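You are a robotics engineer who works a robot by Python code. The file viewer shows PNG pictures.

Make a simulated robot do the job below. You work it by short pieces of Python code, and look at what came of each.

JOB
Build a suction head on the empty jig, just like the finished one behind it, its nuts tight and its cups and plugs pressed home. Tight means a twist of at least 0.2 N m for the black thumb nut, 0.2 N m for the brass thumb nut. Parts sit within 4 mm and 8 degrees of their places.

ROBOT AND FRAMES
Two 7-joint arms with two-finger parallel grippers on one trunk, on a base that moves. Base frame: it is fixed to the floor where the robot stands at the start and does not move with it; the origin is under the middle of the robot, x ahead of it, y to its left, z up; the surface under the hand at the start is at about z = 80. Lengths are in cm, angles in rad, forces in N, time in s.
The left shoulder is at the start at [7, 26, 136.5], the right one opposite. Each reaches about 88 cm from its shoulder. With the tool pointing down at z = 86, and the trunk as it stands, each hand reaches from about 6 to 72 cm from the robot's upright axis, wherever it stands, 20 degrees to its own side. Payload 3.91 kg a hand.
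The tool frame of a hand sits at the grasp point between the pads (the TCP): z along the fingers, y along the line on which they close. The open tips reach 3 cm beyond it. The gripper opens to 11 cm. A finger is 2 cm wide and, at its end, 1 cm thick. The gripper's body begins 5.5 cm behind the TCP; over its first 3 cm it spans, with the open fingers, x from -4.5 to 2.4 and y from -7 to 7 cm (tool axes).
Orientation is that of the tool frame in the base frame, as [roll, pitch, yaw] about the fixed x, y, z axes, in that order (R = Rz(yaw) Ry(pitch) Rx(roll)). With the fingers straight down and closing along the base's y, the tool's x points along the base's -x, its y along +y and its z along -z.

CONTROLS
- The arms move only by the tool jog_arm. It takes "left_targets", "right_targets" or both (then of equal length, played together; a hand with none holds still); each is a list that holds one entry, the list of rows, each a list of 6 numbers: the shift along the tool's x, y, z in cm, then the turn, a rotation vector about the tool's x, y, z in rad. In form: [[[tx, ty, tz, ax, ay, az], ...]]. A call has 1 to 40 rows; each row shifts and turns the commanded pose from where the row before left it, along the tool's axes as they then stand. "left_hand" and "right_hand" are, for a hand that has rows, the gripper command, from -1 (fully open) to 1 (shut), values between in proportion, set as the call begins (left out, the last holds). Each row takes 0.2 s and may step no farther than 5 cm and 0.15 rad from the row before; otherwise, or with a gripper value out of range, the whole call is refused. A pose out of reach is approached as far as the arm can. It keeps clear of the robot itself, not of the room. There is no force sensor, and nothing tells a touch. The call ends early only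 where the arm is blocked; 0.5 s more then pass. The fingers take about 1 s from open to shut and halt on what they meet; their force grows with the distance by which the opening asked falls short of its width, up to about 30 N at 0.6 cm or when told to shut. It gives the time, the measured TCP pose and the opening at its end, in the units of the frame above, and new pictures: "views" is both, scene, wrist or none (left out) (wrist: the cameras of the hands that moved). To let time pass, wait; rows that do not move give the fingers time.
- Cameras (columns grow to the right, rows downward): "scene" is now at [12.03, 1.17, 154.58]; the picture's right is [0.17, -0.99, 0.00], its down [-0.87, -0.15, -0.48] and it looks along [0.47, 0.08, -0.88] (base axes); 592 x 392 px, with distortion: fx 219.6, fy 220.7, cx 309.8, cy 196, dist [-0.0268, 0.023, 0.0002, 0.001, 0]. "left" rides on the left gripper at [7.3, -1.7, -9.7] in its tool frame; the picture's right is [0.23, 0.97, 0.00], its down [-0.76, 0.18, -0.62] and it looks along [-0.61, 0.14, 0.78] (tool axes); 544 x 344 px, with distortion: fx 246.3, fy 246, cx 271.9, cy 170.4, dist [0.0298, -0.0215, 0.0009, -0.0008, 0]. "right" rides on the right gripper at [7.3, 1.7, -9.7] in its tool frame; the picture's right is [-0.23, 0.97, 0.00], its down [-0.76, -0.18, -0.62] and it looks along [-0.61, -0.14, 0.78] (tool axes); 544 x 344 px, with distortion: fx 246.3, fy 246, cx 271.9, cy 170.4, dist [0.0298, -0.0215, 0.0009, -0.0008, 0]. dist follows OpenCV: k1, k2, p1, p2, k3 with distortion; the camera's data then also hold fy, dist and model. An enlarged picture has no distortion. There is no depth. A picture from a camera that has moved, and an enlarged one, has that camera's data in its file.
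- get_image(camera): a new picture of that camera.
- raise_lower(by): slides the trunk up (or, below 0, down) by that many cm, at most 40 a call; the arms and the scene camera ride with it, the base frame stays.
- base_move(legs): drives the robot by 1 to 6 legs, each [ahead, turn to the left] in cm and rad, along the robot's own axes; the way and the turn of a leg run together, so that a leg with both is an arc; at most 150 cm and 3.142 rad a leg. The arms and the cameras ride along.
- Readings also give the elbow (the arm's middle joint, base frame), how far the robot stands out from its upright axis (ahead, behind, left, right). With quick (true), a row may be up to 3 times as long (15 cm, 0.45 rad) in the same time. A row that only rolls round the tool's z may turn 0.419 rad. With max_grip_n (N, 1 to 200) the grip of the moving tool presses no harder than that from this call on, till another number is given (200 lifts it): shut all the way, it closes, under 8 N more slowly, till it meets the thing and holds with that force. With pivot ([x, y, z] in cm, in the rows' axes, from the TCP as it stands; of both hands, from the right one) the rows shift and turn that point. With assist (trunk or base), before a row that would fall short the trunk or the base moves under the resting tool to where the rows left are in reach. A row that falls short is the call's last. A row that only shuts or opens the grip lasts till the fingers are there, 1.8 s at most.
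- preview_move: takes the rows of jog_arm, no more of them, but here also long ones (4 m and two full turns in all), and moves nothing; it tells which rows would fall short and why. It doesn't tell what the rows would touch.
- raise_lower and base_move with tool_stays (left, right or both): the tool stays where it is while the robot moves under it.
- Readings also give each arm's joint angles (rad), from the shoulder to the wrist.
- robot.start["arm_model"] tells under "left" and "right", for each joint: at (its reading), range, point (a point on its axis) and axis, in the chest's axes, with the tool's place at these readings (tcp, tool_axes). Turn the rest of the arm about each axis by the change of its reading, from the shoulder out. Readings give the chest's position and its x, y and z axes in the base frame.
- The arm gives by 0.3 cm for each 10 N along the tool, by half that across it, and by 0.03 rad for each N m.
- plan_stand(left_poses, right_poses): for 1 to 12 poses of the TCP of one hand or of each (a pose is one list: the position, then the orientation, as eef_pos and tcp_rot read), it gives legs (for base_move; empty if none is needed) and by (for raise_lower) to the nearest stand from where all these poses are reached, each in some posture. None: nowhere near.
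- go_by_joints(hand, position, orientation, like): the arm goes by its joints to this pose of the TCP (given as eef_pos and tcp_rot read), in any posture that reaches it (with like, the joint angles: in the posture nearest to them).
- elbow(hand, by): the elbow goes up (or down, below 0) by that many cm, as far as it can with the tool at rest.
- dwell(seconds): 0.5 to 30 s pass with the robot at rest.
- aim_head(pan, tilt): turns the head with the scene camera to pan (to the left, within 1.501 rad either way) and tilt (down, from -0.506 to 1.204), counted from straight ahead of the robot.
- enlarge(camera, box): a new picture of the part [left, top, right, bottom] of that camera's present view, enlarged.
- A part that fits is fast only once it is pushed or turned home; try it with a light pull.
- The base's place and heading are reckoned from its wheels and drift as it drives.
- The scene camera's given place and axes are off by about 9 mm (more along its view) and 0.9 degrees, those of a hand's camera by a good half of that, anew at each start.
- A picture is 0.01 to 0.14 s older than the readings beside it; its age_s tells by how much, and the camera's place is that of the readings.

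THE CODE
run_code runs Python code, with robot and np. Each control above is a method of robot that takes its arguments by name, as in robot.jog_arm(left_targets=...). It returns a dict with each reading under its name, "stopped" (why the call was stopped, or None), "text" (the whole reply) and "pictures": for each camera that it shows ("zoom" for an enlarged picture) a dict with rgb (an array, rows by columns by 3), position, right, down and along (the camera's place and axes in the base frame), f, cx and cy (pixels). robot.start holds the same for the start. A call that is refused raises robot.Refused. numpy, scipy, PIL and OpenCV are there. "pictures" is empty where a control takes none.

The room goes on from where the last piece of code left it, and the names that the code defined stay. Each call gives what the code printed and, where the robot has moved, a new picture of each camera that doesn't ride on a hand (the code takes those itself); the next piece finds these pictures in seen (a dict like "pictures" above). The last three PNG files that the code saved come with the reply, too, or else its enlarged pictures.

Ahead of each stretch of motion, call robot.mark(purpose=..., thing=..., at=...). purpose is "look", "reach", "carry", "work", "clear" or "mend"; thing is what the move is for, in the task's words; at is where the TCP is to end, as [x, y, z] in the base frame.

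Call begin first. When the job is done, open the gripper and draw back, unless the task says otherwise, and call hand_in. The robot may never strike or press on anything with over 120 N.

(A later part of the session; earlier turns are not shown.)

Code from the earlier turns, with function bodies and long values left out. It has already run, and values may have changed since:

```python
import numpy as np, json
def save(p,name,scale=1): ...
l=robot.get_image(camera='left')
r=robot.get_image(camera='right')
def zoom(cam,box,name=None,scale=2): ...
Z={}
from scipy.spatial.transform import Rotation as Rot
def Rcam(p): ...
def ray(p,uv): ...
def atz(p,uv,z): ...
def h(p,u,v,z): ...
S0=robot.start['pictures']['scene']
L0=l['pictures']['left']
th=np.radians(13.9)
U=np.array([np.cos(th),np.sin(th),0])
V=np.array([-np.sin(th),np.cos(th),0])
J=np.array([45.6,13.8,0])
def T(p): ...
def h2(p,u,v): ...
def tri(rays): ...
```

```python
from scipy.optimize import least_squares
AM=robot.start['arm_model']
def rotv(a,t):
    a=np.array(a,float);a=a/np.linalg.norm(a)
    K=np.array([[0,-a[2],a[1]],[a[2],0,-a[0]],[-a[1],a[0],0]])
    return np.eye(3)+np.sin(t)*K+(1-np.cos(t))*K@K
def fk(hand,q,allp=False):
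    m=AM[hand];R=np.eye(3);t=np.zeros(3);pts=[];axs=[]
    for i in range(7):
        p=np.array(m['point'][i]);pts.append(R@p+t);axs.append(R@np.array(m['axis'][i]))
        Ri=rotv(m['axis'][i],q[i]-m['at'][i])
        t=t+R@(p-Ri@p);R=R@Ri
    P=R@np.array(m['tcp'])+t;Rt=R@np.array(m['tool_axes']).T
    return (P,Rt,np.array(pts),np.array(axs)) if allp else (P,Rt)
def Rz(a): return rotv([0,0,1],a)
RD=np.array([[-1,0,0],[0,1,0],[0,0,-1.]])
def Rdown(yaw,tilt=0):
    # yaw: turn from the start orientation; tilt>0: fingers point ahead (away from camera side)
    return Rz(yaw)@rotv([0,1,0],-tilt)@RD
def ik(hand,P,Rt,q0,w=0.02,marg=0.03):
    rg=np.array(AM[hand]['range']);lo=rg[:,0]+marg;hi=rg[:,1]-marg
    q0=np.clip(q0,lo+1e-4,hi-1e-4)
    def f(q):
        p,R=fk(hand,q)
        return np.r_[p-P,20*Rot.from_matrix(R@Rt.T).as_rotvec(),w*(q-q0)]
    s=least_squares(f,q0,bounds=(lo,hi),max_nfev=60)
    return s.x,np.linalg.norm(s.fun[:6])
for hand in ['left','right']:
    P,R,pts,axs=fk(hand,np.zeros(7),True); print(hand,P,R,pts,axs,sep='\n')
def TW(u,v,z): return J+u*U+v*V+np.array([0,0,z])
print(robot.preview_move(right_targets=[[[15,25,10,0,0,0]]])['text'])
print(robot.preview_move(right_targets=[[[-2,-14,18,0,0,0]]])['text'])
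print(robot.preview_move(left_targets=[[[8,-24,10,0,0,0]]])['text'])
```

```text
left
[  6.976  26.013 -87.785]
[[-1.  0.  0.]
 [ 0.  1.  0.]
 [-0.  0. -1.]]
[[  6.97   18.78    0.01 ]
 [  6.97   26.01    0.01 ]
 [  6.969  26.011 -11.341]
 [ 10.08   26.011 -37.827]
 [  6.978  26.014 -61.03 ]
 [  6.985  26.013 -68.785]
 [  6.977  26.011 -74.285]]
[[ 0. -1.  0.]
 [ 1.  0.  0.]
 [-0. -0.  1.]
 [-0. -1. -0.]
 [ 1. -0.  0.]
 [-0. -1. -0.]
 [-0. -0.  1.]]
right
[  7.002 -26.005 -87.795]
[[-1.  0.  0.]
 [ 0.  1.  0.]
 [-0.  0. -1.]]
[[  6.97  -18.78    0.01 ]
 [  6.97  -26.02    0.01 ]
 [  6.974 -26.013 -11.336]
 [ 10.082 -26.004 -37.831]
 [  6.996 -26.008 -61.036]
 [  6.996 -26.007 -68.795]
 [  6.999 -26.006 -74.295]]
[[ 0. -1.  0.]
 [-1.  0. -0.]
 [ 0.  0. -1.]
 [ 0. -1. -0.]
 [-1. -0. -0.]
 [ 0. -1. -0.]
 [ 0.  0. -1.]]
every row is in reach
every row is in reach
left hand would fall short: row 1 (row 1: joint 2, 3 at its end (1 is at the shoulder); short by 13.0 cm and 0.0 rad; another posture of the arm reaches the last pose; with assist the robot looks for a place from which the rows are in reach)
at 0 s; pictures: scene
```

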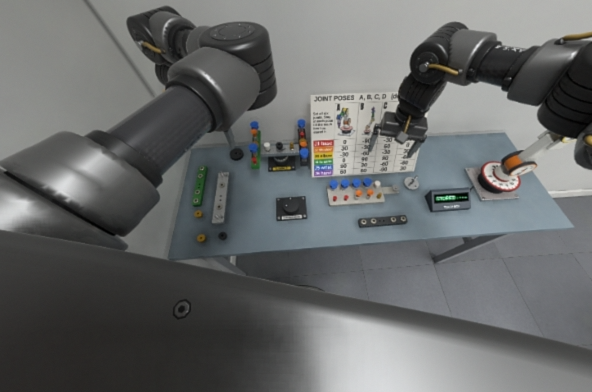

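```python
def chest_T(u0,v0,hd,dz):
    c=TW(u0,v0,136.49+dz); return c,Rz(hd)
keyR=dict(flange=(6.6,-47.7,83.3,0),washer=(4.6,-40.5,84.5,0),bbar=(-8,-32.6,83.3,0),trayA=(6,-16,86,0),trayB=(1.5,-33,85,0),jig=(0,0,86,0),jigLn=(-7.5,9,94,0),jigLf=(7.5,9,94,0),jigLfup=(7.5,9,101,0),jigRn=(-7.5,-9,94,0))
keyL=dict(spacer=(26.9,22.6,83.3,0.3),beam=(6.5,27.5,83.3,0),green=(12.3,35.6,83.3,0),nut=(-9.7,31.5,83.3,0),nutb=(-9.3,24,83.3,0),jig=(0,0,88,0),jigR=(0,-9,92,0),jigRup=(0,-9,97,0))
rng=np.random.default_rng(0)
def best(hand,P,Rt,n=6):
    rg=np.array(AM[hand]['range']);out=None
    for q0 in [np.array([.6,.2,-.5,1.2,0,-1.4,0]),np.array([.9,.5,-1.2,1.2,-.9,-.8,1.5]),np.array([1.2,0.1,-1.6,1.2,-1.2,-.1,2.3])]:
        def f(q):
            p,R=fk(hand,q)
            mid=rg.mean(1);hw=(rg[:,1]-rg[:,0])/2
            return np.r_[p-P,20*(R[:,2]-Rt[:,2]),0.3*((q-mid)/hw)[:6]**4,0.01*q[6]]
        s=least_squares(f,q0,bounds=(rg[:,0],rg[:,1]),max_nfev=40)
        e=np.linalg.norm(s.fun[:6])
        if out is None or s.cost<out[2]: out=(s.x,e,s.cost)
    return out
for st in [(-47.6,-2.4,th+0.05,-10),(-47.6,-2.4,th+0.05,-15)]:
    c,Rc=chest_T(*st);print('stand',st)
    for hand,keys in [('right',keyR),('left',keyL)]:
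        for k,(u,v,z,t) in keys.items():
            q,e,cost=best(hand,Rc.T@(TW(u,v,z)-c),Rc.T@Rdown(th,t))
            pts=fk(hand,q,True)[2]
            print(hand,k,q.round(2),round(e,2),'elbow',T(c+Rc@pts[3]).round(1))
```

```text
stand (-47.6, -2.4, np.float64(0.2926007660272118), -10)
right flange [ 1.38  0.91 -1.88  1.33 -1.09 -0.01 -0.  ] 0.0 elbow [-13.  -54.8 120.7]
right washer [ 1.44  0.86 -1.93  1.57 -1.11 -0.09 -0.  ] 0.0 elbow [-11.6 -53.6 121.8]
right bbar [ 1.37  0.86 -1.99  2.08 -1.12 -0.38 -0.01] 0.0 elbow [-11.9 -53.5 120. ]
right trayA [ 1.52  0.31 -2.02  1.55 -1.1  -0.04 -0.  ] 0.0 elbow [ -2.2 -35.2 123.3]
right trayB [ 1.47  0.77 -1.98  1.77 -1.11 -0.17 -0.  ] 0.0 elbow [ -9.3 -50.8 122.3]
right jig [ 1.51 -0.06 -2.02  1.47 -1.12 -0.02 -0.03] 0.0 elbow [ -2.2 -21.  122.9]
right jigLn [ 1.69 -0.29 -1.95  1.58 -1.15  0.11 -0.08] 0.01 elbow [ -4.8 -12.6 129.7]
right jigLf [ 1.64 -0.37 -2.09  0.88 -1.17  0.39 -0.17] 0.02 elbow [ -5.9 -10.1 127.3]
right jigLfup [ 1.82 -0.35 -2.1   1.   -1.15  0.52 -0.14] 0.02 elbow [ -6.2 -10.7 133.3]
right jigRn [ 1.75  0.14 -2.06  2.1  -1.08 -0.07 -0.01] 0.0 elbow [ -1.7 -28.8 131.8]
left spacer [ 0.99  0.01 -0.18  0.47 -0.32 -1.13 -0.01] 0.0 elbow [ -8.6  25.3 108.3]
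left beam [ 1.44  0.51 -1.97  1.4  -1.1  -0.04 -0.  ] 0.0 elbow [ -8.8  41.6 120.7]
left green [ 1.41  0.49 -1.95  0.97 -1.11  0.13 -0.01] 0.0 elbow [ -8.6  40.7 119.8]
left nut [ 1.38  0.84 -1.98  2.03 -1.12 -0.35 -0.  ] 0.0 elbow [-16.6  51.5 120.2]
left nutb [ 1.42  0.61 -2.04  2.05 -1.12 -0.36 -0.  ] 0.0 elbow [-11.   45.1 120.2]
left jig [ 1.56 -0.06 -2.02  1.52 -1.12  0.02 -0.03] 0.0 elbow [ -4.1  20.7 124.9]
left jigR [ 1.63 -0.29 -1.99  1.31 -1.16  0.16 -0.11] 0.01 elbow [ -5.8  12.3 127.2]
left jigRup [ 1.76 -0.28 -1.98  1.39 -1.14  0.26 -0.1 ] 0.01 elbow [ -6.1  12.6 132. ]
stand (-47.6, -2.4, np.float64(0.2926007660272118), -15)
right flange [ 1.54  0.94 -1.98  1.43 -1.14  0.04 -0.  ] 0.0 elbow [-13.3 -55.6 119.6]
right washer [ 1.6   0.88 -2.02  1.66 -1.15 -0.02  0.  ] 0.0 elbow [-11.8 -54.1 120.9]
right bbar [ 1.55  0.86 -2.06  2.19 -1.15 -0.29 -0.02] 0.0 elbow [-11.4 -53.6 119.6]
right trayA [ 1.65  0.32 -2.06  1.64 -1.11  0.04  0.  ] 0.0 elbow [ -2.1 -35.5 123. ]
right trayB [ 1.62  0.78 -2.05  1.87 -1.14 -0.09  0.  ] 0.0 elbow [ -9.3 -51.2 121.6]
right jig [ 1.64 -0.06 -2.03  1.57 -1.11  0.07 -0.02] 0.0 elbow [ -2.  -21.2 122.8]
right jigLn [ 1.83 -0.28 -1.93  1.64 -1.12  0.22 -0.07] 0.01 elbow [ -5.5 -13.  129.7]
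right jigLf [ 1.77 -0.36 -2.1   0.97 -1.16  0.48 -0.14] 0.02 elbow [ -6.  -10.6 126.7]
right jigLfup [ 1.93 -0.35 -2.12  1.03 -1.13  0.64 -0.13] 0.02 elbow [ -7.3 -10.8 132.3]
right jigRn [ 1.88  0.15 -2.03  2.15 -1.07  0.05 -0.01] 0.0 elbow [ -2.8 -29.2 131.8]
left spacer [ 1.06  0.07 -0.27  0.54 -0.71 -1.18 -0.01] 0.0 elbow [ -7.7  27.5 105.5]
left beam [ 1.57  0.53 -2.03  1.51 -1.12  0.03 -0.  ] 0.0 elbow [ -8.7  42.2 120.1]
left green [ 1.54  0.52 -2.02  1.11 -1.13  0.18 -0.01] 0.0 elbow [ -8.7  42.  119. ]
left nut [ 1.56  0.84 -2.06  2.14 -1.15 -0.26  0.  ] 0.0 elbow [-16.1  51.7 119.8]
left nutb [ 1.57  0.61 -2.08  2.16 -1.13 -0.27  0.  ] 0.0 elbow [-10.4  45.  120.1]
left jig [ 1.69 -0.06 -2.03  1.61 -1.11  0.11 -0.03] 0.0 elbow [ -4.2  20.9 124.7]
left jigR [ 1.76 -0.28 -1.98  1.39 -1.14  0.26 -0.1 ] 0.01 elbow [ -6.1  12.6 127. ]
left jigRup [ 1.89 -0.27 -1.97  1.43 -1.12  0.37 -0.09] 0.01 elbow [ -7.   12.8 131.5]
at 0 s; pictures: none, as the robot has not moved
```

```python
pv=robot.preview_move(right_targets=[[[15,25,10,0,0,0]]]); print({k:v for k,v in pv.items() if k!='pictures'})
def jac(hand,q):
    P,R,pts,axs=fk(hand,q,True)
    axs=axs/np.linalg.norm(axs,axis=1)[:,None]
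    return P,R,pts,np.vstack([np.cross(axs,P-pts).T,20*axs.T])
def ikn(hand,P,Rt,q,fix=None,it=40):
    q=np.array(q,float)
    for _ in range(it):
        p,R,pts,Jm=jac(hand,q)
        e=np.r_[P-p,20*Rot.from_matrix(Rt@R.T).as_rotvec()]
        if np.linalg.norm(e)<1e-3: break
        if fix is not None: Jm[:,fix]=0
        dq=Jm.T@np.linalg.solve(Jm@Jm.T+0.5*np.eye(6),e)
        q+=dq*min(1,0.4/np.abs(dq).max())
    return q,np.linalg.norm(e)
def family(hand,P,Rt):
    rg=np.array(AM[hand]['range']);out=[]
    for sgn in (-1,1):
        q=np.array([.6,.0,0,1.2,0,-1.6,0])
        for j3 in np.arange(0,2.3,0.2):
            q[2]=sgn*j3
            q,e=ikn(hand,P,Rt,q,fix=2)
            if e<0.05 and np.all(q[:6]>rg[:6,0]) and np.all(q[:6]<rg[:6,1]) and not(sgn==1 and j3==0): out.append(q.copy())
    return sorted(out,key=lambda q:q[2])
for st in [(-45,-2.4,th+0.03,-5)]:
    c,Rc=chest_T(*st);print('stand',st)
    for hand,keys in [('right',keyR),('left',keyL)]:
        for k,(u,v,z,t) in keys.items():
            F=family(hand,Rc.T@(TW(u,v,z)-c),Rc.T@Rdown(th,t))
            print(hand,k,len(F))
            for q in F[::max(1,len(F)//4)]+F[-1:]:
                print('    ',q.round(2),T(c+Rc@fk(hand,q,True)[2][3]).round(0))
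```

```text
{'stopped': None, 'text': 'every row is in reach', 'every row is in reach': ''}
stand (-45, -2.4, np.float64(0.27260076602721184), -5)
right flange 5
     [ 0.41  0.3   0.    1.29  1.09 -1.88 -1.16] [-20. -39. 100.]
     [ 0.36  0.23  0.2   1.39  0.58 -1.83 -0.8 ] [-21. -37.  98.]
     [ 0.35  0.17  0.4   1.43  0.05 -1.82 -0.45] [-22. -35.  98.]
     [ 0.4   0.13  0.6   1.4  -0.49 -1.83 -0.09] [-20. -34.  98.]
     [ 0.49  0.11  0.8   1.3  -1.07 -1.88  0.31] [-18. -34. 100.]
     [ 0.49  0.11  0.8   1.3  -1.07 -1.88  0.31] [-18. -34. 100.]
right washer 6
     [ 0.31  0.32 -0.2   1.55  1.02 -2.   -0.85] [-23. -39.  98.]
     [ 0.27  0.23  0.    1.6   0.64 -1.94 -0.64] [-24. -36.  97.]
     [ 0.26  0.13  0.2   1.63  0.22 -1.92 -0.41] [-25. -33.  96.]
     [ 0.28  0.05  0.4   1.63 -0.2  -1.92 -0.17] [-24. -31.  96.]
     [ 0.35 -0.03  0.6   1.6  -0.63 -1.94  0.06] [-22. -28.  97.]
     [ 0.43 -0.08  0.8   1.55 -1.02 -2.    0.27] [-19. -27.  98.]
     [ 0.43 -0.08  0.8   1.55 -1.02 -2.    0.27] [-19. -27.  98.]
right bbar 5
     [-0.07  0.25 -0.2   2.03  0.62 -1.98 -0.33] [-37. -37.  95.]
     [-0.1   0.11  0.    2.04  0.3  -1.96 -0.24] [-38. -32.  94.]
     [-0.08 -0.03  0.2   2.04 -0.04 -1.96 -0.14] [-37. -28.  94.]
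     [-0.04 -0.16  0.4   2.04 -0.36 -1.96 -0.04] [-36. -23.  94.]
     [ 0.03 -0.28  0.6   2.03 -0.67 -1.98  0.04] [-34. -19.  95.]
     [ 0.03 -0.28  0.6   2.03 -0.67 -1.98  0.04] [-34. -19.  95.]
right trayA 5
     [ 0.41  0.07 -0.6   1.57  0.75 -1.99 -0.13] [-20. -28.  98.]
     [ 0.34 -0.01 -0.4   1.61  0.35 -1.95  0.08] [-22. -26.  97.]
     [ 0.31 -0.09 -0.2   1.62 -0.07 -1.94  0.31] [-23. -24.  97.]
     [ 0.31 -0.19  0.    1.6  -0.48 -1.96  0.54] [-23. -21.  97.]
     [ 0.35 -0.28  0.2   1.56 -0.86 -2.01  0.75] [-22. -18.  98.]
     [ 0.35 -0.28  0.2   1.56 -0.86 -2.01  0.75] [-22. -18.  98.]
right trayB 4
     [ 0.19  0.23 -0.2   1.78  0.65 -2.01 -0.41] [-27. -36.  96.]
     [ 0.16  0.11  0.    1.8   0.28 -1.98 -0.25] [-28. -32.  95.]
     [ 0.17 -0.    0.2   1.81 -0.09 -1.97 -0.08] [-28. -28.  95.]
     [ 0.21 -0.11  0.4   1.79 -0.46 -1.99  0.08] [-27. -25.  95.]
     [ 0.21 -0.11  0.4   1.79 -0.46 -1.99  0.08] [-27. -25.  95.]
right jig 5
     [ 0.48 -0.12 -1.    1.46  0.95 -1.99  0.09] [-19. -21.  99.]
     [ 0.38 -0.15 -0.8   1.53  0.49 -1.94  0.36] [-22. -20.  98.]
     [ 0.31 -0.21 -0.6   1.55  0.03 -1.92  0.63] [-24. -18.  97.]
     [ 0.28 -0.29 -0.4   1.53 -0.42 -1.93  0.89] [-25. -16.  98.]
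     [ 0.28 -0.38 -0.2   1.48 -0.84 -1.97  1.14] [-25. -13.  99.]
     [ 0.28 -0.38 -0.2   1.48 -0.84 -1.97  1.14] [-25. -13.  99.]
right jigLn 0
right jigLf 0
right jigLfup 0
right jigRn 0
left spacer 10
     [ 1.23 -0.01 -2.2   0.23 -0.75  0.33  2.14] [ -4.  22. 117.]
     [ 1.02  0.1  -0.6   0.36 -0.7  -0.81  0.94] [ -5.  27. 114.]
     [ 0.85  0.05 -0.2   0.6  -0.35 -1.11  0.44] [ -8.  26. 109.]
     [ 0.88 -0.15  0.2   0.55  0.47 -1.06 -0.53] [ -8.  20. 110.]
     [ 1.04 -0.18  0.6   0.31  0.73 -0.75 -0.94] [ -5.  20. 115.]
     [ 1.2  -0.04  2.2   0.13  0.75  0.41 -2.09] [ -4.  26. 116.]
left beam 6
     [ 0.41  0.17 -0.4   1.43  1.03 -1.93 -0.72] [-21.  30.  98.]
     [ 0.35  0.11 -0.2   1.5   0.59 -1.88 -0.44] [-23.  28.  97.]
     [ 0.32  0.03  0.    1.53  0.12 -1.86 -0.15] [-24.  26.  97.]
     [ 0.34 -0.04  0.2   1.52 -0.36 -1.86  0.14] [-23.  23.  97.]
     [ 0.39 -0.1   0.4   1.47 -0.82 -1.9   0.43] [-22.  22.  98.]
     [ 0.48 -0.16  0.6   1.38 -1.25 -1.97  0.69] [-19.  20.  99.]
     [ 0.48 -0.16  0.6   1.38 -1.25 -1.97  0.69] [-19.  20.  99.]
left green 3
     [ 0.54  0.11  0.    1.16  0.61 -1.74 -0.69] [-17.  29. 101.]
     [ 0.51  0.09  0.2   1.22 -0.1  -1.74 -0.15] [-18.  29. 100.]
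     [ 0.6   0.12  0.4   1.06 -1.   -1.73  0.57] [-15.  30. 102.]
     [ 0.6   0.12  0.4   1.06 -1.   -1.73  0.57] [-15.  30. 102.]
left nut 6
     [-0.06  0.29 -0.2   2.01  0.71 -1.99 -0.47] [-38.  34.  95.]
     [-0.09  0.15  0.    2.03  0.38 -1.96 -0.38] [-39.  29.  94.]
     [-0.08  0.    0.2   2.03  0.05 -1.96 -0.27] [-39.  25.  94.]
     [-0.03 -0.13  0.4   2.03 -0.29 -1.96 -0.17] [-37.  20.  94.]
     [ 0.04 -0.25  0.6   2.02 -0.6  -1.98 -0.08] [-35.  16.  94.]
     [ 0.13 -0.34  0.8   2.01 -0.88 -2.    0.  ] [-31.  14.  96.]
     [ 0.13 -0.34  0.8   2.01 -0.88 -2.    0.  ] [-31.  14.  96.]
left nutb 6
     [ 0.05  0.37 -0.6   2.02  0.9  -2.   -0.26] [-35.  36.  96.]
     [-0.02  0.26 -0.4   2.04  0.61 -1.98 -0.18] [-37.  32.  95.]
     [-0.07  0.13 -0.2   2.04  0.29 -1.96 -0.09] [-39.  28.  94.]
     [-0.09 -0.01  0.    2.05 -0.04 -1.96  0.  ] [-39.  23.  94.]
     [-0.07 -0.16  0.2   2.04 -0.37 -1.96  0.1 ] [-38.  19.  94.]
     [-0.02 -0.29  0.4   2.03 -0.68 -1.98  0.19] [-36.  14.  95.]
     [-0.02 -0.29  0.4   2.03 -0.68 -1.98  0.19] [-36.  14.  95.]
left jig 2
     [ 0.31 -0.17 -0.6   1.64  0.1  -2.    0.5 ] [-25.  16.  97.]
     [ 0.27 -0.26 -0.4   1.63 -0.31 -2.    0.71] [-26.  13.  97.]
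     [ 0.27 -0.26 -0.4   1.63 -0.31 -2.    0.71] [-26.  13.  97.]
left jigR 0
left jigRup 0
at 0 s; pictures: scene
```

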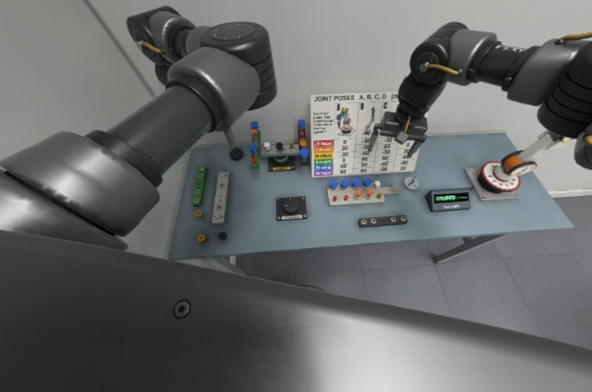

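```python
for st in [(-44,-2.4,th+0.0,0),(-44,-2.4,th+0.0,6.4)]:
    c,Rc=chest_T(*st);print('stand',st)
    for hand,keys in [('left',dict(keyL,spacer=(26.9,22.6,83.3,0.45),jigup=(0,0,96,0)))]:
        for k,(u,v,z,t) in keys.items():
            F=[q for q in family(hand,Rc.T@(TW(u,v,z)-c),Rc.T@Rdown(th,t)) if abs(q[2])<1.5]
            print(hand,k,len(F))
            for q in F[:1]+F[-1:]:
                print('    ',q.round(2),T(c+Rc@fk(hand,q,True)[2][3]).round(0))
c0=np.array([-0.03,-0.02,136.49])
qn=np.array(robot.start['left_joint angles'])
for Pt,t in [([52,24,103],0.45),([54,26,100],0.45)]:
    F=[q for q in family('left',np.array(Pt)-c0,Rdown(0,t)) if abs(q[2])<0.1]
    q1=F[0];print(q1)
    for s in np.linspace(0,1,9):
        P,R,pts,_=fk('left',qn+(q1-qn)*s,True)
        print(round(s,2),'tip',T(c0+P+3*R[:,2]).round(1),'wrist',T(c0+pts[5]).round(1),'elbow',T(c0+pts[3]).round(1),R[:,2].round(2))
```

```text
stand (-44, -2.4, np.float64(0.2426007660272118), 0)
left spacer 15
     [ 1.02  0.25 -1.4   0.58 -0.66 -0.36  1.64] [ -5.  30. 117.]
     [ 1.02 -0.28  1.4   0.58  0.65 -0.34 -1.62] [ -5.  16. 118.]
left beam 4
     [ 0.32  0.08 -0.2   1.37  0.93 -1.74 -0.76] [-22.  26. 102.]
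     [ 0.35 -0.02  0.4   1.34 -1.06 -1.75  0.68] [-21.  24. 102.]
left green 1
     [ 0.45  0.1   0.2   1.15  0.08 -1.61 -0.3 ] [-18.  28. 104.]
     [ 0.45  0.1   0.2   1.15  0.08 -1.61 -0.3 ] [-18.  28. 104.]
left nut 8
     [-0.05  0.36 -0.4   1.86  1.28 -1.9  -0.82] [-36.  36. 101.]
     [ 0.16 -0.33  1.    1.86 -1.28 -1.9   0.26] [-30.  14. 101.]
left nutb 9
     [ 0.09  0.41 -0.8   1.87  1.42 -1.92 -0.58] [-32.  37. 101.]
     [ 0.09 -0.4   0.8   1.87 -1.38 -1.92  0.54] [-32.  11. 101.]
left jig 6
     [ 0.42 -0.05 -1.    1.49  1.05 -1.95 -0.05] [-20.  19. 103.]
     [ 0.25 -0.4   0.    1.45 -1.21 -1.98  1.28] [-25.   9. 103.]
left jigR 4
     [ 0.47 -0.23 -1.    1.39  0.82 -1.95  0.21] [-19.  12. 105.]
     [ 0.31 -0.39 -0.4   1.42 -0.64 -1.93  1.12] [-24.   8. 105.]
left jigRup 0
left jigup 0
stand (-44, -2.4, np.float64(0.2426007660272118), 6.4)
left spacer 0
left beam 0
left green 15
     [ 0.95  0.41 -1.4   0.5  -1.02 -0.18  1.56] [ -7.  36. 122.]
     [ 0.95 -0.02  1.4   0.46  1.05 -0.38 -1.85] [ -6.  26. 121.]
left nut 4
     [-0.06  0.02  0.    1.64  1.13 -1.6  -1.13] [-36.  24. 105.]
     [ 0.01 -0.03  0.6   1.59 -1.42 -1.6   0.82] [-34.  24. 105.]
left nutb 3
     [-0.12  0.04 -0.2   1.71  0.79 -1.59 -0.58] [-39.  24. 105.]
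     [-0.13 -0.04  0.2   1.72 -0.67 -1.59  0.47] [-39.  23. 105.]
left jig 2
     [ 0.86  0.04 -1.4   1.16 -1.36 -0.69  2.56] [ -8.  22. 119.]
     [ 0.77  0.03 -1.2   1.13 -1.43 -0.85  2.46] [-10.  22. 117.]
left jigR 3
     [ 0.35 -0.28 -0.8   1.27  0.46 -1.72  0.37] [-23.  11. 110.]
     [ 0.42 -0.33 -0.4   1.11 -1.13 -1.7   1.63] [-20.  10. 112.]
left jigRup 4
     [ 0.46 -0.24 -1.    1.34  0.88 -1.91  0.14] [-19.  12. 111.]
     [ 0.32 -0.38 -0.4   1.38 -0.69 -1.89  1.17] [-23.   9. 111.]
left jigup 5
     [ 0.43 -0.03 -1.    1.55  0.97 -1.99  0.03] [-20.  20. 109.]
     [ 0.21 -0.32 -0.2   1.58 -0.75 -1.96  0.98] [-27.  11. 109.]
[ 0.255 -0.041  0.     2.089 -0.125 -1.897  0.11 ]
0.0 tip [ 13.7  21.1 100.5] wrist [ 13.7  21.1 122.5] elbow [ -1.2   3.4 133.1] [ 0. -0. -1.]
0.12 tip [ 18.1  32.4 101.2] wrist [ 12.6  26.7 121.8] elbow [ -1.4   4.8 128. ] [ 0.18  0.31 -0.93]
0.25 tip [ 22.1  40.4 106. ] wrist [ 11.5  30.5 122.6] elbow [ -2.3   6.2 123.1] [ 0.36  0.55 -0.75]
0.38 tip [ 25.8  42.7 112.4] wrist [ 10.7  32.1 124.3] elbow [ -4.1   7.8 118.3] [ 0.55  0.63 -0.54]
0.5 tip [ 28.7  38.8 117.2] wrist [ 10.1  31.1 125.9] elbow [ -6.5   9.4 113.8] [ 0.74  0.55 -0.4 ]
0.62 tip [ 29.4  30.6 118. ] wrist [  9.4  27.7 126.7] elbow [ -9.6  11.  109.7] [ 0.85  0.34 -0.39]
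0.75 tip [ 26.7  20.8 114.4] wrist [  8.1  22.6 126. ] elbow [-13.4  12.8 106.1] [ 0.84  0.13 -0.53]
0.88 tip [ 19.9  12.7 107.6] wrist [  5.4  16.5 123.7] elbow [-17.9  14.7 103. ] [ 0.68 -0.01 -0.73]
1.0 tip [  9.9   8.1 100.3] wrist [  0.7  10.3 120.1] elbow [-22.8  16.6 100.7] [ 0.43 -0.   -0.9 ]
[ 0.251  0.     0.     1.978  0.001 -1.779 -0.001]
0.0 tip [ 13.7  21.1 100.5] wrist [ 13.7  21.1 122.5] elbow [ -1.2   3.4 133.1] [ 0. -0. -1.]
0.12 tip [ 17.9  32.2 101. ] wrist [ 12.8  26.7 121.6] elbow [ -1.3   5.  128. ] [ 0.16  0.3  -0.94]
0.25 tip [ 21.7  40.3 105.1] wrist [ 11.9  30.5 122.2] elbow [ -2.2   6.6 123. ] [ 0.32  0.54 -0.78]
0.38 tip [ 25.4  43.2 110.7] wrist [ 11.3  32.2 123.5] elbow [ -3.9   8.3 118.2] [ 0.5   0.64 -0.58]
0.5 tip [ 28.6  40.3 115. ] wrist [ 10.9  31.5 124.8] elbow [ -6.3  10.1 113.7] [ 0.68  0.58 -0.44]
0.62 tip [ 30.   32.8 115.7] wrist [ 10.6  28.5 125.1] elbow [ -9.4  12.  109.6] [ 0.81  0.4  -0.43]
0.75 tip [ 28.1  23.5 112.1] wrist [  9.7  23.8 124. ] elbow [-13.2  13.9 106. ] [ 0.82  0.19 -0.54]
0.88 tip [ 22.1  15.  105.2] wrist [  7.4  17.9 121.2] elbow [-17.6  16.  102.9] [ 0.68  0.03 -0.73]
1.0 tip [12.4  9.5 97.3] wrist [  3.1  11.8 117.1] elbow [-22.5  18.1 100.6] [ 0.43  0.   -0.9 ]
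at 0 s; pictures: none, as the robot has not moved
```

```python
def selfmotion(hand,q,n=60,step=0.08,sgn=1):
    P,Rt=fk(hand,q);out=[];prev=None
    for i in range(n):
        _,_,pts,Jm=jac(hand,q);v=np.linalg.svd(Jm)[2][-1]
        if prev is None: v=v*sgn*np.sign(v[2])
        elif v@prev<0: v=-v
        prev=v;q,e=ikn(hand,P,Rt,q+step*v);out.append(q.copy())
    return out
def track(hand,q,P1,R1,n=20):
    P0,R0_=fk(hand,q);rv=Rot.from_matrix(R1@R0_.T).as_rotvec()
    for s in np.linspace(0,1,n+1)[1:]:
        q,e=ikn(hand,P0+(P1-P0)*s,Rot.from_rotvec(rv*s).as_matrix()@R0_,q)
    return q,e
for u,z in [(18,97),(21,93)]:
    q,e=track('left',qn,TW(u,22.3,z)-c0,Rdown(th-0.1,0.45));print(u,z,q,e)
    for qq in selfmotion('left',q,70,sgn=-1)[::7]: print('   ',qq.round(2),T(c0+fk('left',qq,True)[2][3]).round(0))
# board plane
for nm,a,b in [('60 B/J6',None,None)]: pass
print('board top rays',[T(atz(S0,(311,95.5),z)).round(1) for z in (100,105,110,115)])
print('board bottom',T(atz(S0,(312,177),80)))
```

```text
18 97 [ 1.346 -0.362  1.759  1.642  1.085 -0.627 -2.6  ] 8.016953095596528e-05
    [ 1.31 -0.37  1.7   1.64  1.12 -0.65 -2.58] [ -3.   2. 127.]
    [ 1.08 -0.37  1.31  1.6   1.33 -0.82 -2.42] [ -6.   3. 120.]
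    [ 0.87 -0.29  0.91  1.55  1.54 -1.02 -2.27] [ -8.   6. 114.]
    [ 0.72 -0.15  0.53  1.5   1.76 -1.25 -2.13] [-10.  11. 110.]
    [ 0.65  0.04  0.2   1.41  2.05 -1.5  -2.12] [ -9.  17. 108.]
    [ 0.7   0.12  0.11  1.28  2.43 -1.61 -2.44] [ -8.  20. 110.]
    [ 0.75  0.15  0.17  1.18  2.77 -1.65 -2.86] [ -6.  21. 111.]
    [ 0.77  0.17  0.29  1.14  3.1  -1.67 -3.3 ] [ -6.  21. 112.]
    [ 0.75  0.17  0.41  1.16  3.42 -1.66 -3.73] [ -6.  22. 111.]
    [ 0.7   0.17  0.51  1.25  3.76 -1.63 -4.16] [ -7.  23. 110.]
21 93 [ 1.296 -0.306  1.804  1.438  0.929 -0.58  -2.437] 6.668226805305392e-05
    [ 1.27 -0.31  1.75  1.43  0.95 -0.6  -2.4 ] [ -3.   4. 125.]
    [ 1.05 -0.33  1.35  1.4   1.1  -0.79 -2.18] [ -6.   4. 119.]
    [ 0.85 -0.28  0.96  1.38  1.2  -1.   -1.93] [ -8.   6. 113.]
    [ 0.67 -0.18  0.6   1.38  1.19 -1.22 -1.62] [-11.  10. 109.]
    [ 0.54 -0.08  0.37  1.42  1.   -1.38 -1.22] [-14.  14. 106.]
    [ 0.46 -0.02  0.3   1.48  0.65 -1.44 -0.82] [-16.  17. 104.]
    [ 0.41  0.02  0.32  1.52  0.25 -1.47 -0.44] [-17.  19. 103.]
    [ 0.39  0.06  0.36  1.52 -0.17 -1.47 -0.06] [-17.  20. 103.]
    [ 0.4   0.11  0.39  1.49 -0.58 -1.45  0.32] [-17.  22. 103.]
    [ 0.43  0.21  0.34  1.44 -0.94 -1.39  0.72] [-15.  25. 104.]
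board top rays [array([ 36.5, -10.2, 100. ]), array([ 29.9,  -9.6, 105. ]), array([ 23.3,  -9.1, 110. ]), array([ 16.7,  -8.5, 115. ])]
board bottom [13.201 -8.836 80.   ]
at 0 s; pictures: none, as the robot has not moved
```

```python
import time, pickle
LIB=r'''
import numpy as np, cv2, time
from PIL import Image
from scipy.spatial.transform import Rotation as Rot
from scipy.optimize import least_squares
from scipy import ndimage as ndi
SZ={'scene':(592,392),'left':(544,344),'right':(544,344)}
F0={'scene':(219.6,309.8,196.),'left':(246.3,271.9,170.4),'right':(246.3,271.9,170.4)}
def eul(r): return Rot.from_euler('xyz',r).as_matrix()
def orth(R):
    u,s,vt=np.linalg.svd(R);return u@vt
def mosaic(cam,box=None,k=4):
    W,H=SZ[cam];f0,cx0,cy0=F0[cam]
    if box is None: box=[0,0,W,H]
    box=[max(0,box[0]),max(0,box[1]),min(W,box[2]),min(H,box[3])]
    tw,thh=W/k,H/k
    nx=max(1,int(np.ceil((box[2]-box[0]-tw)/(tw*.9)-1e-6))+1);ny=max(1,int(np.ceil((box[3]-box[1]-thh)/(thh*.9)-1e-6))+1)
    xs=np.linspace(box[0],box[2]-tw,nx) if nx>1 else [np.clip((box[0]+box[2]-tw)/2,0,W-tw)]
    ys=np.linspace(box[1],box[3]-thh,ny) if ny>1 else [np.clip((box[1]+box[3]-thh)/2,0,H-thh)]
    f=f0*k;cx=(cx0-min(xs))*k;cy=(cy0-min(ys))*k
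    Wm=int((max(xs)+tw-min(xs))*k);Hm=int((max(ys)+thh-min(ys))*k)
    acc=np.zeros((Hm,Wm,3),np.float32);wt=np.zeros((Hm,Wm),np.float32)
    for y in ys:
        for x in xs:
            p=robot.enlarge(camera=cam,box=[int(round(x)),int(round(y)),int(min(W,round(x+tw))),int(min(H,round(y+thh)))])['pictures']['zoom']
            s=f/p['f'];A=np.array([[s,0,cx-s*p['cx']],[0,s,cy-s*p['cy']]])
            hh,ww=p['rgb'].shape[:2]
            w=np.minimum.outer(np.minimum(np.arange(hh),np.arange(hh)[::-1]),np.minimum(np.arange(ww),np.arange(ww)[::-1])).astype(np.float32).clip(0,25)**2+1e-3
            w=cv2.warpAffine(w,A,(Wm,Hm))
            acc+=cv2.warpAffine(p['rgb'].astype(np.float32),A,(Wm,Hm),flags=cv2.INTER_CUBIC,borderMode=cv2.BORDER_REPLICATE)*w[...,None];wt+=w
    rgb=(acc/np.maximum(wt,1e-6)[...,None]).clip(0,255).astype(np.uint8)
    return dict(rgb=rgb,f=f,cx=cx,cy=cy,position=np.array(p['position']),right=p['right'],down=p['down'],along=p['along'])
'''
exec(LIB)
ST=robot.start; STAND=0; VW={}
def shot(name,cam,box=None,k=4):
    m=mosaic(cam,box,k);m.update(cam=cam,name=name,stand=STAND)
    if cam=='scene': m['P']=m['position'];m['R']=orth(Rcam(m))
    else: m['P']=np.array(ST[cam+'_eef_pos']);m['R']=eul(ST[cam+'_tcp_rot']);m['gap']=ST[cam+'_finger_gap']
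    VW[name]=m;return m
t=time.time()
shot('L0','left',k=3);print(time.time()-t)
shot('R0','right',k=3)
shot('S0','scene',[175,110,440,250],k=6);print(time.time()-t)
for n,fn in zip(['L0','R0','S0'],'abc'): Image.fromarray(VW[n]['rgb']).save(fn+'.png');print(VW[n]['rgb'].shape)
```

```text
17.085326671600342
39.57483792304993
(1032, 1632, 3)
(1032, 1632, 3)
(840, 1590, 3)
at 0 s; pictures: a.png, b.png, c.png
```

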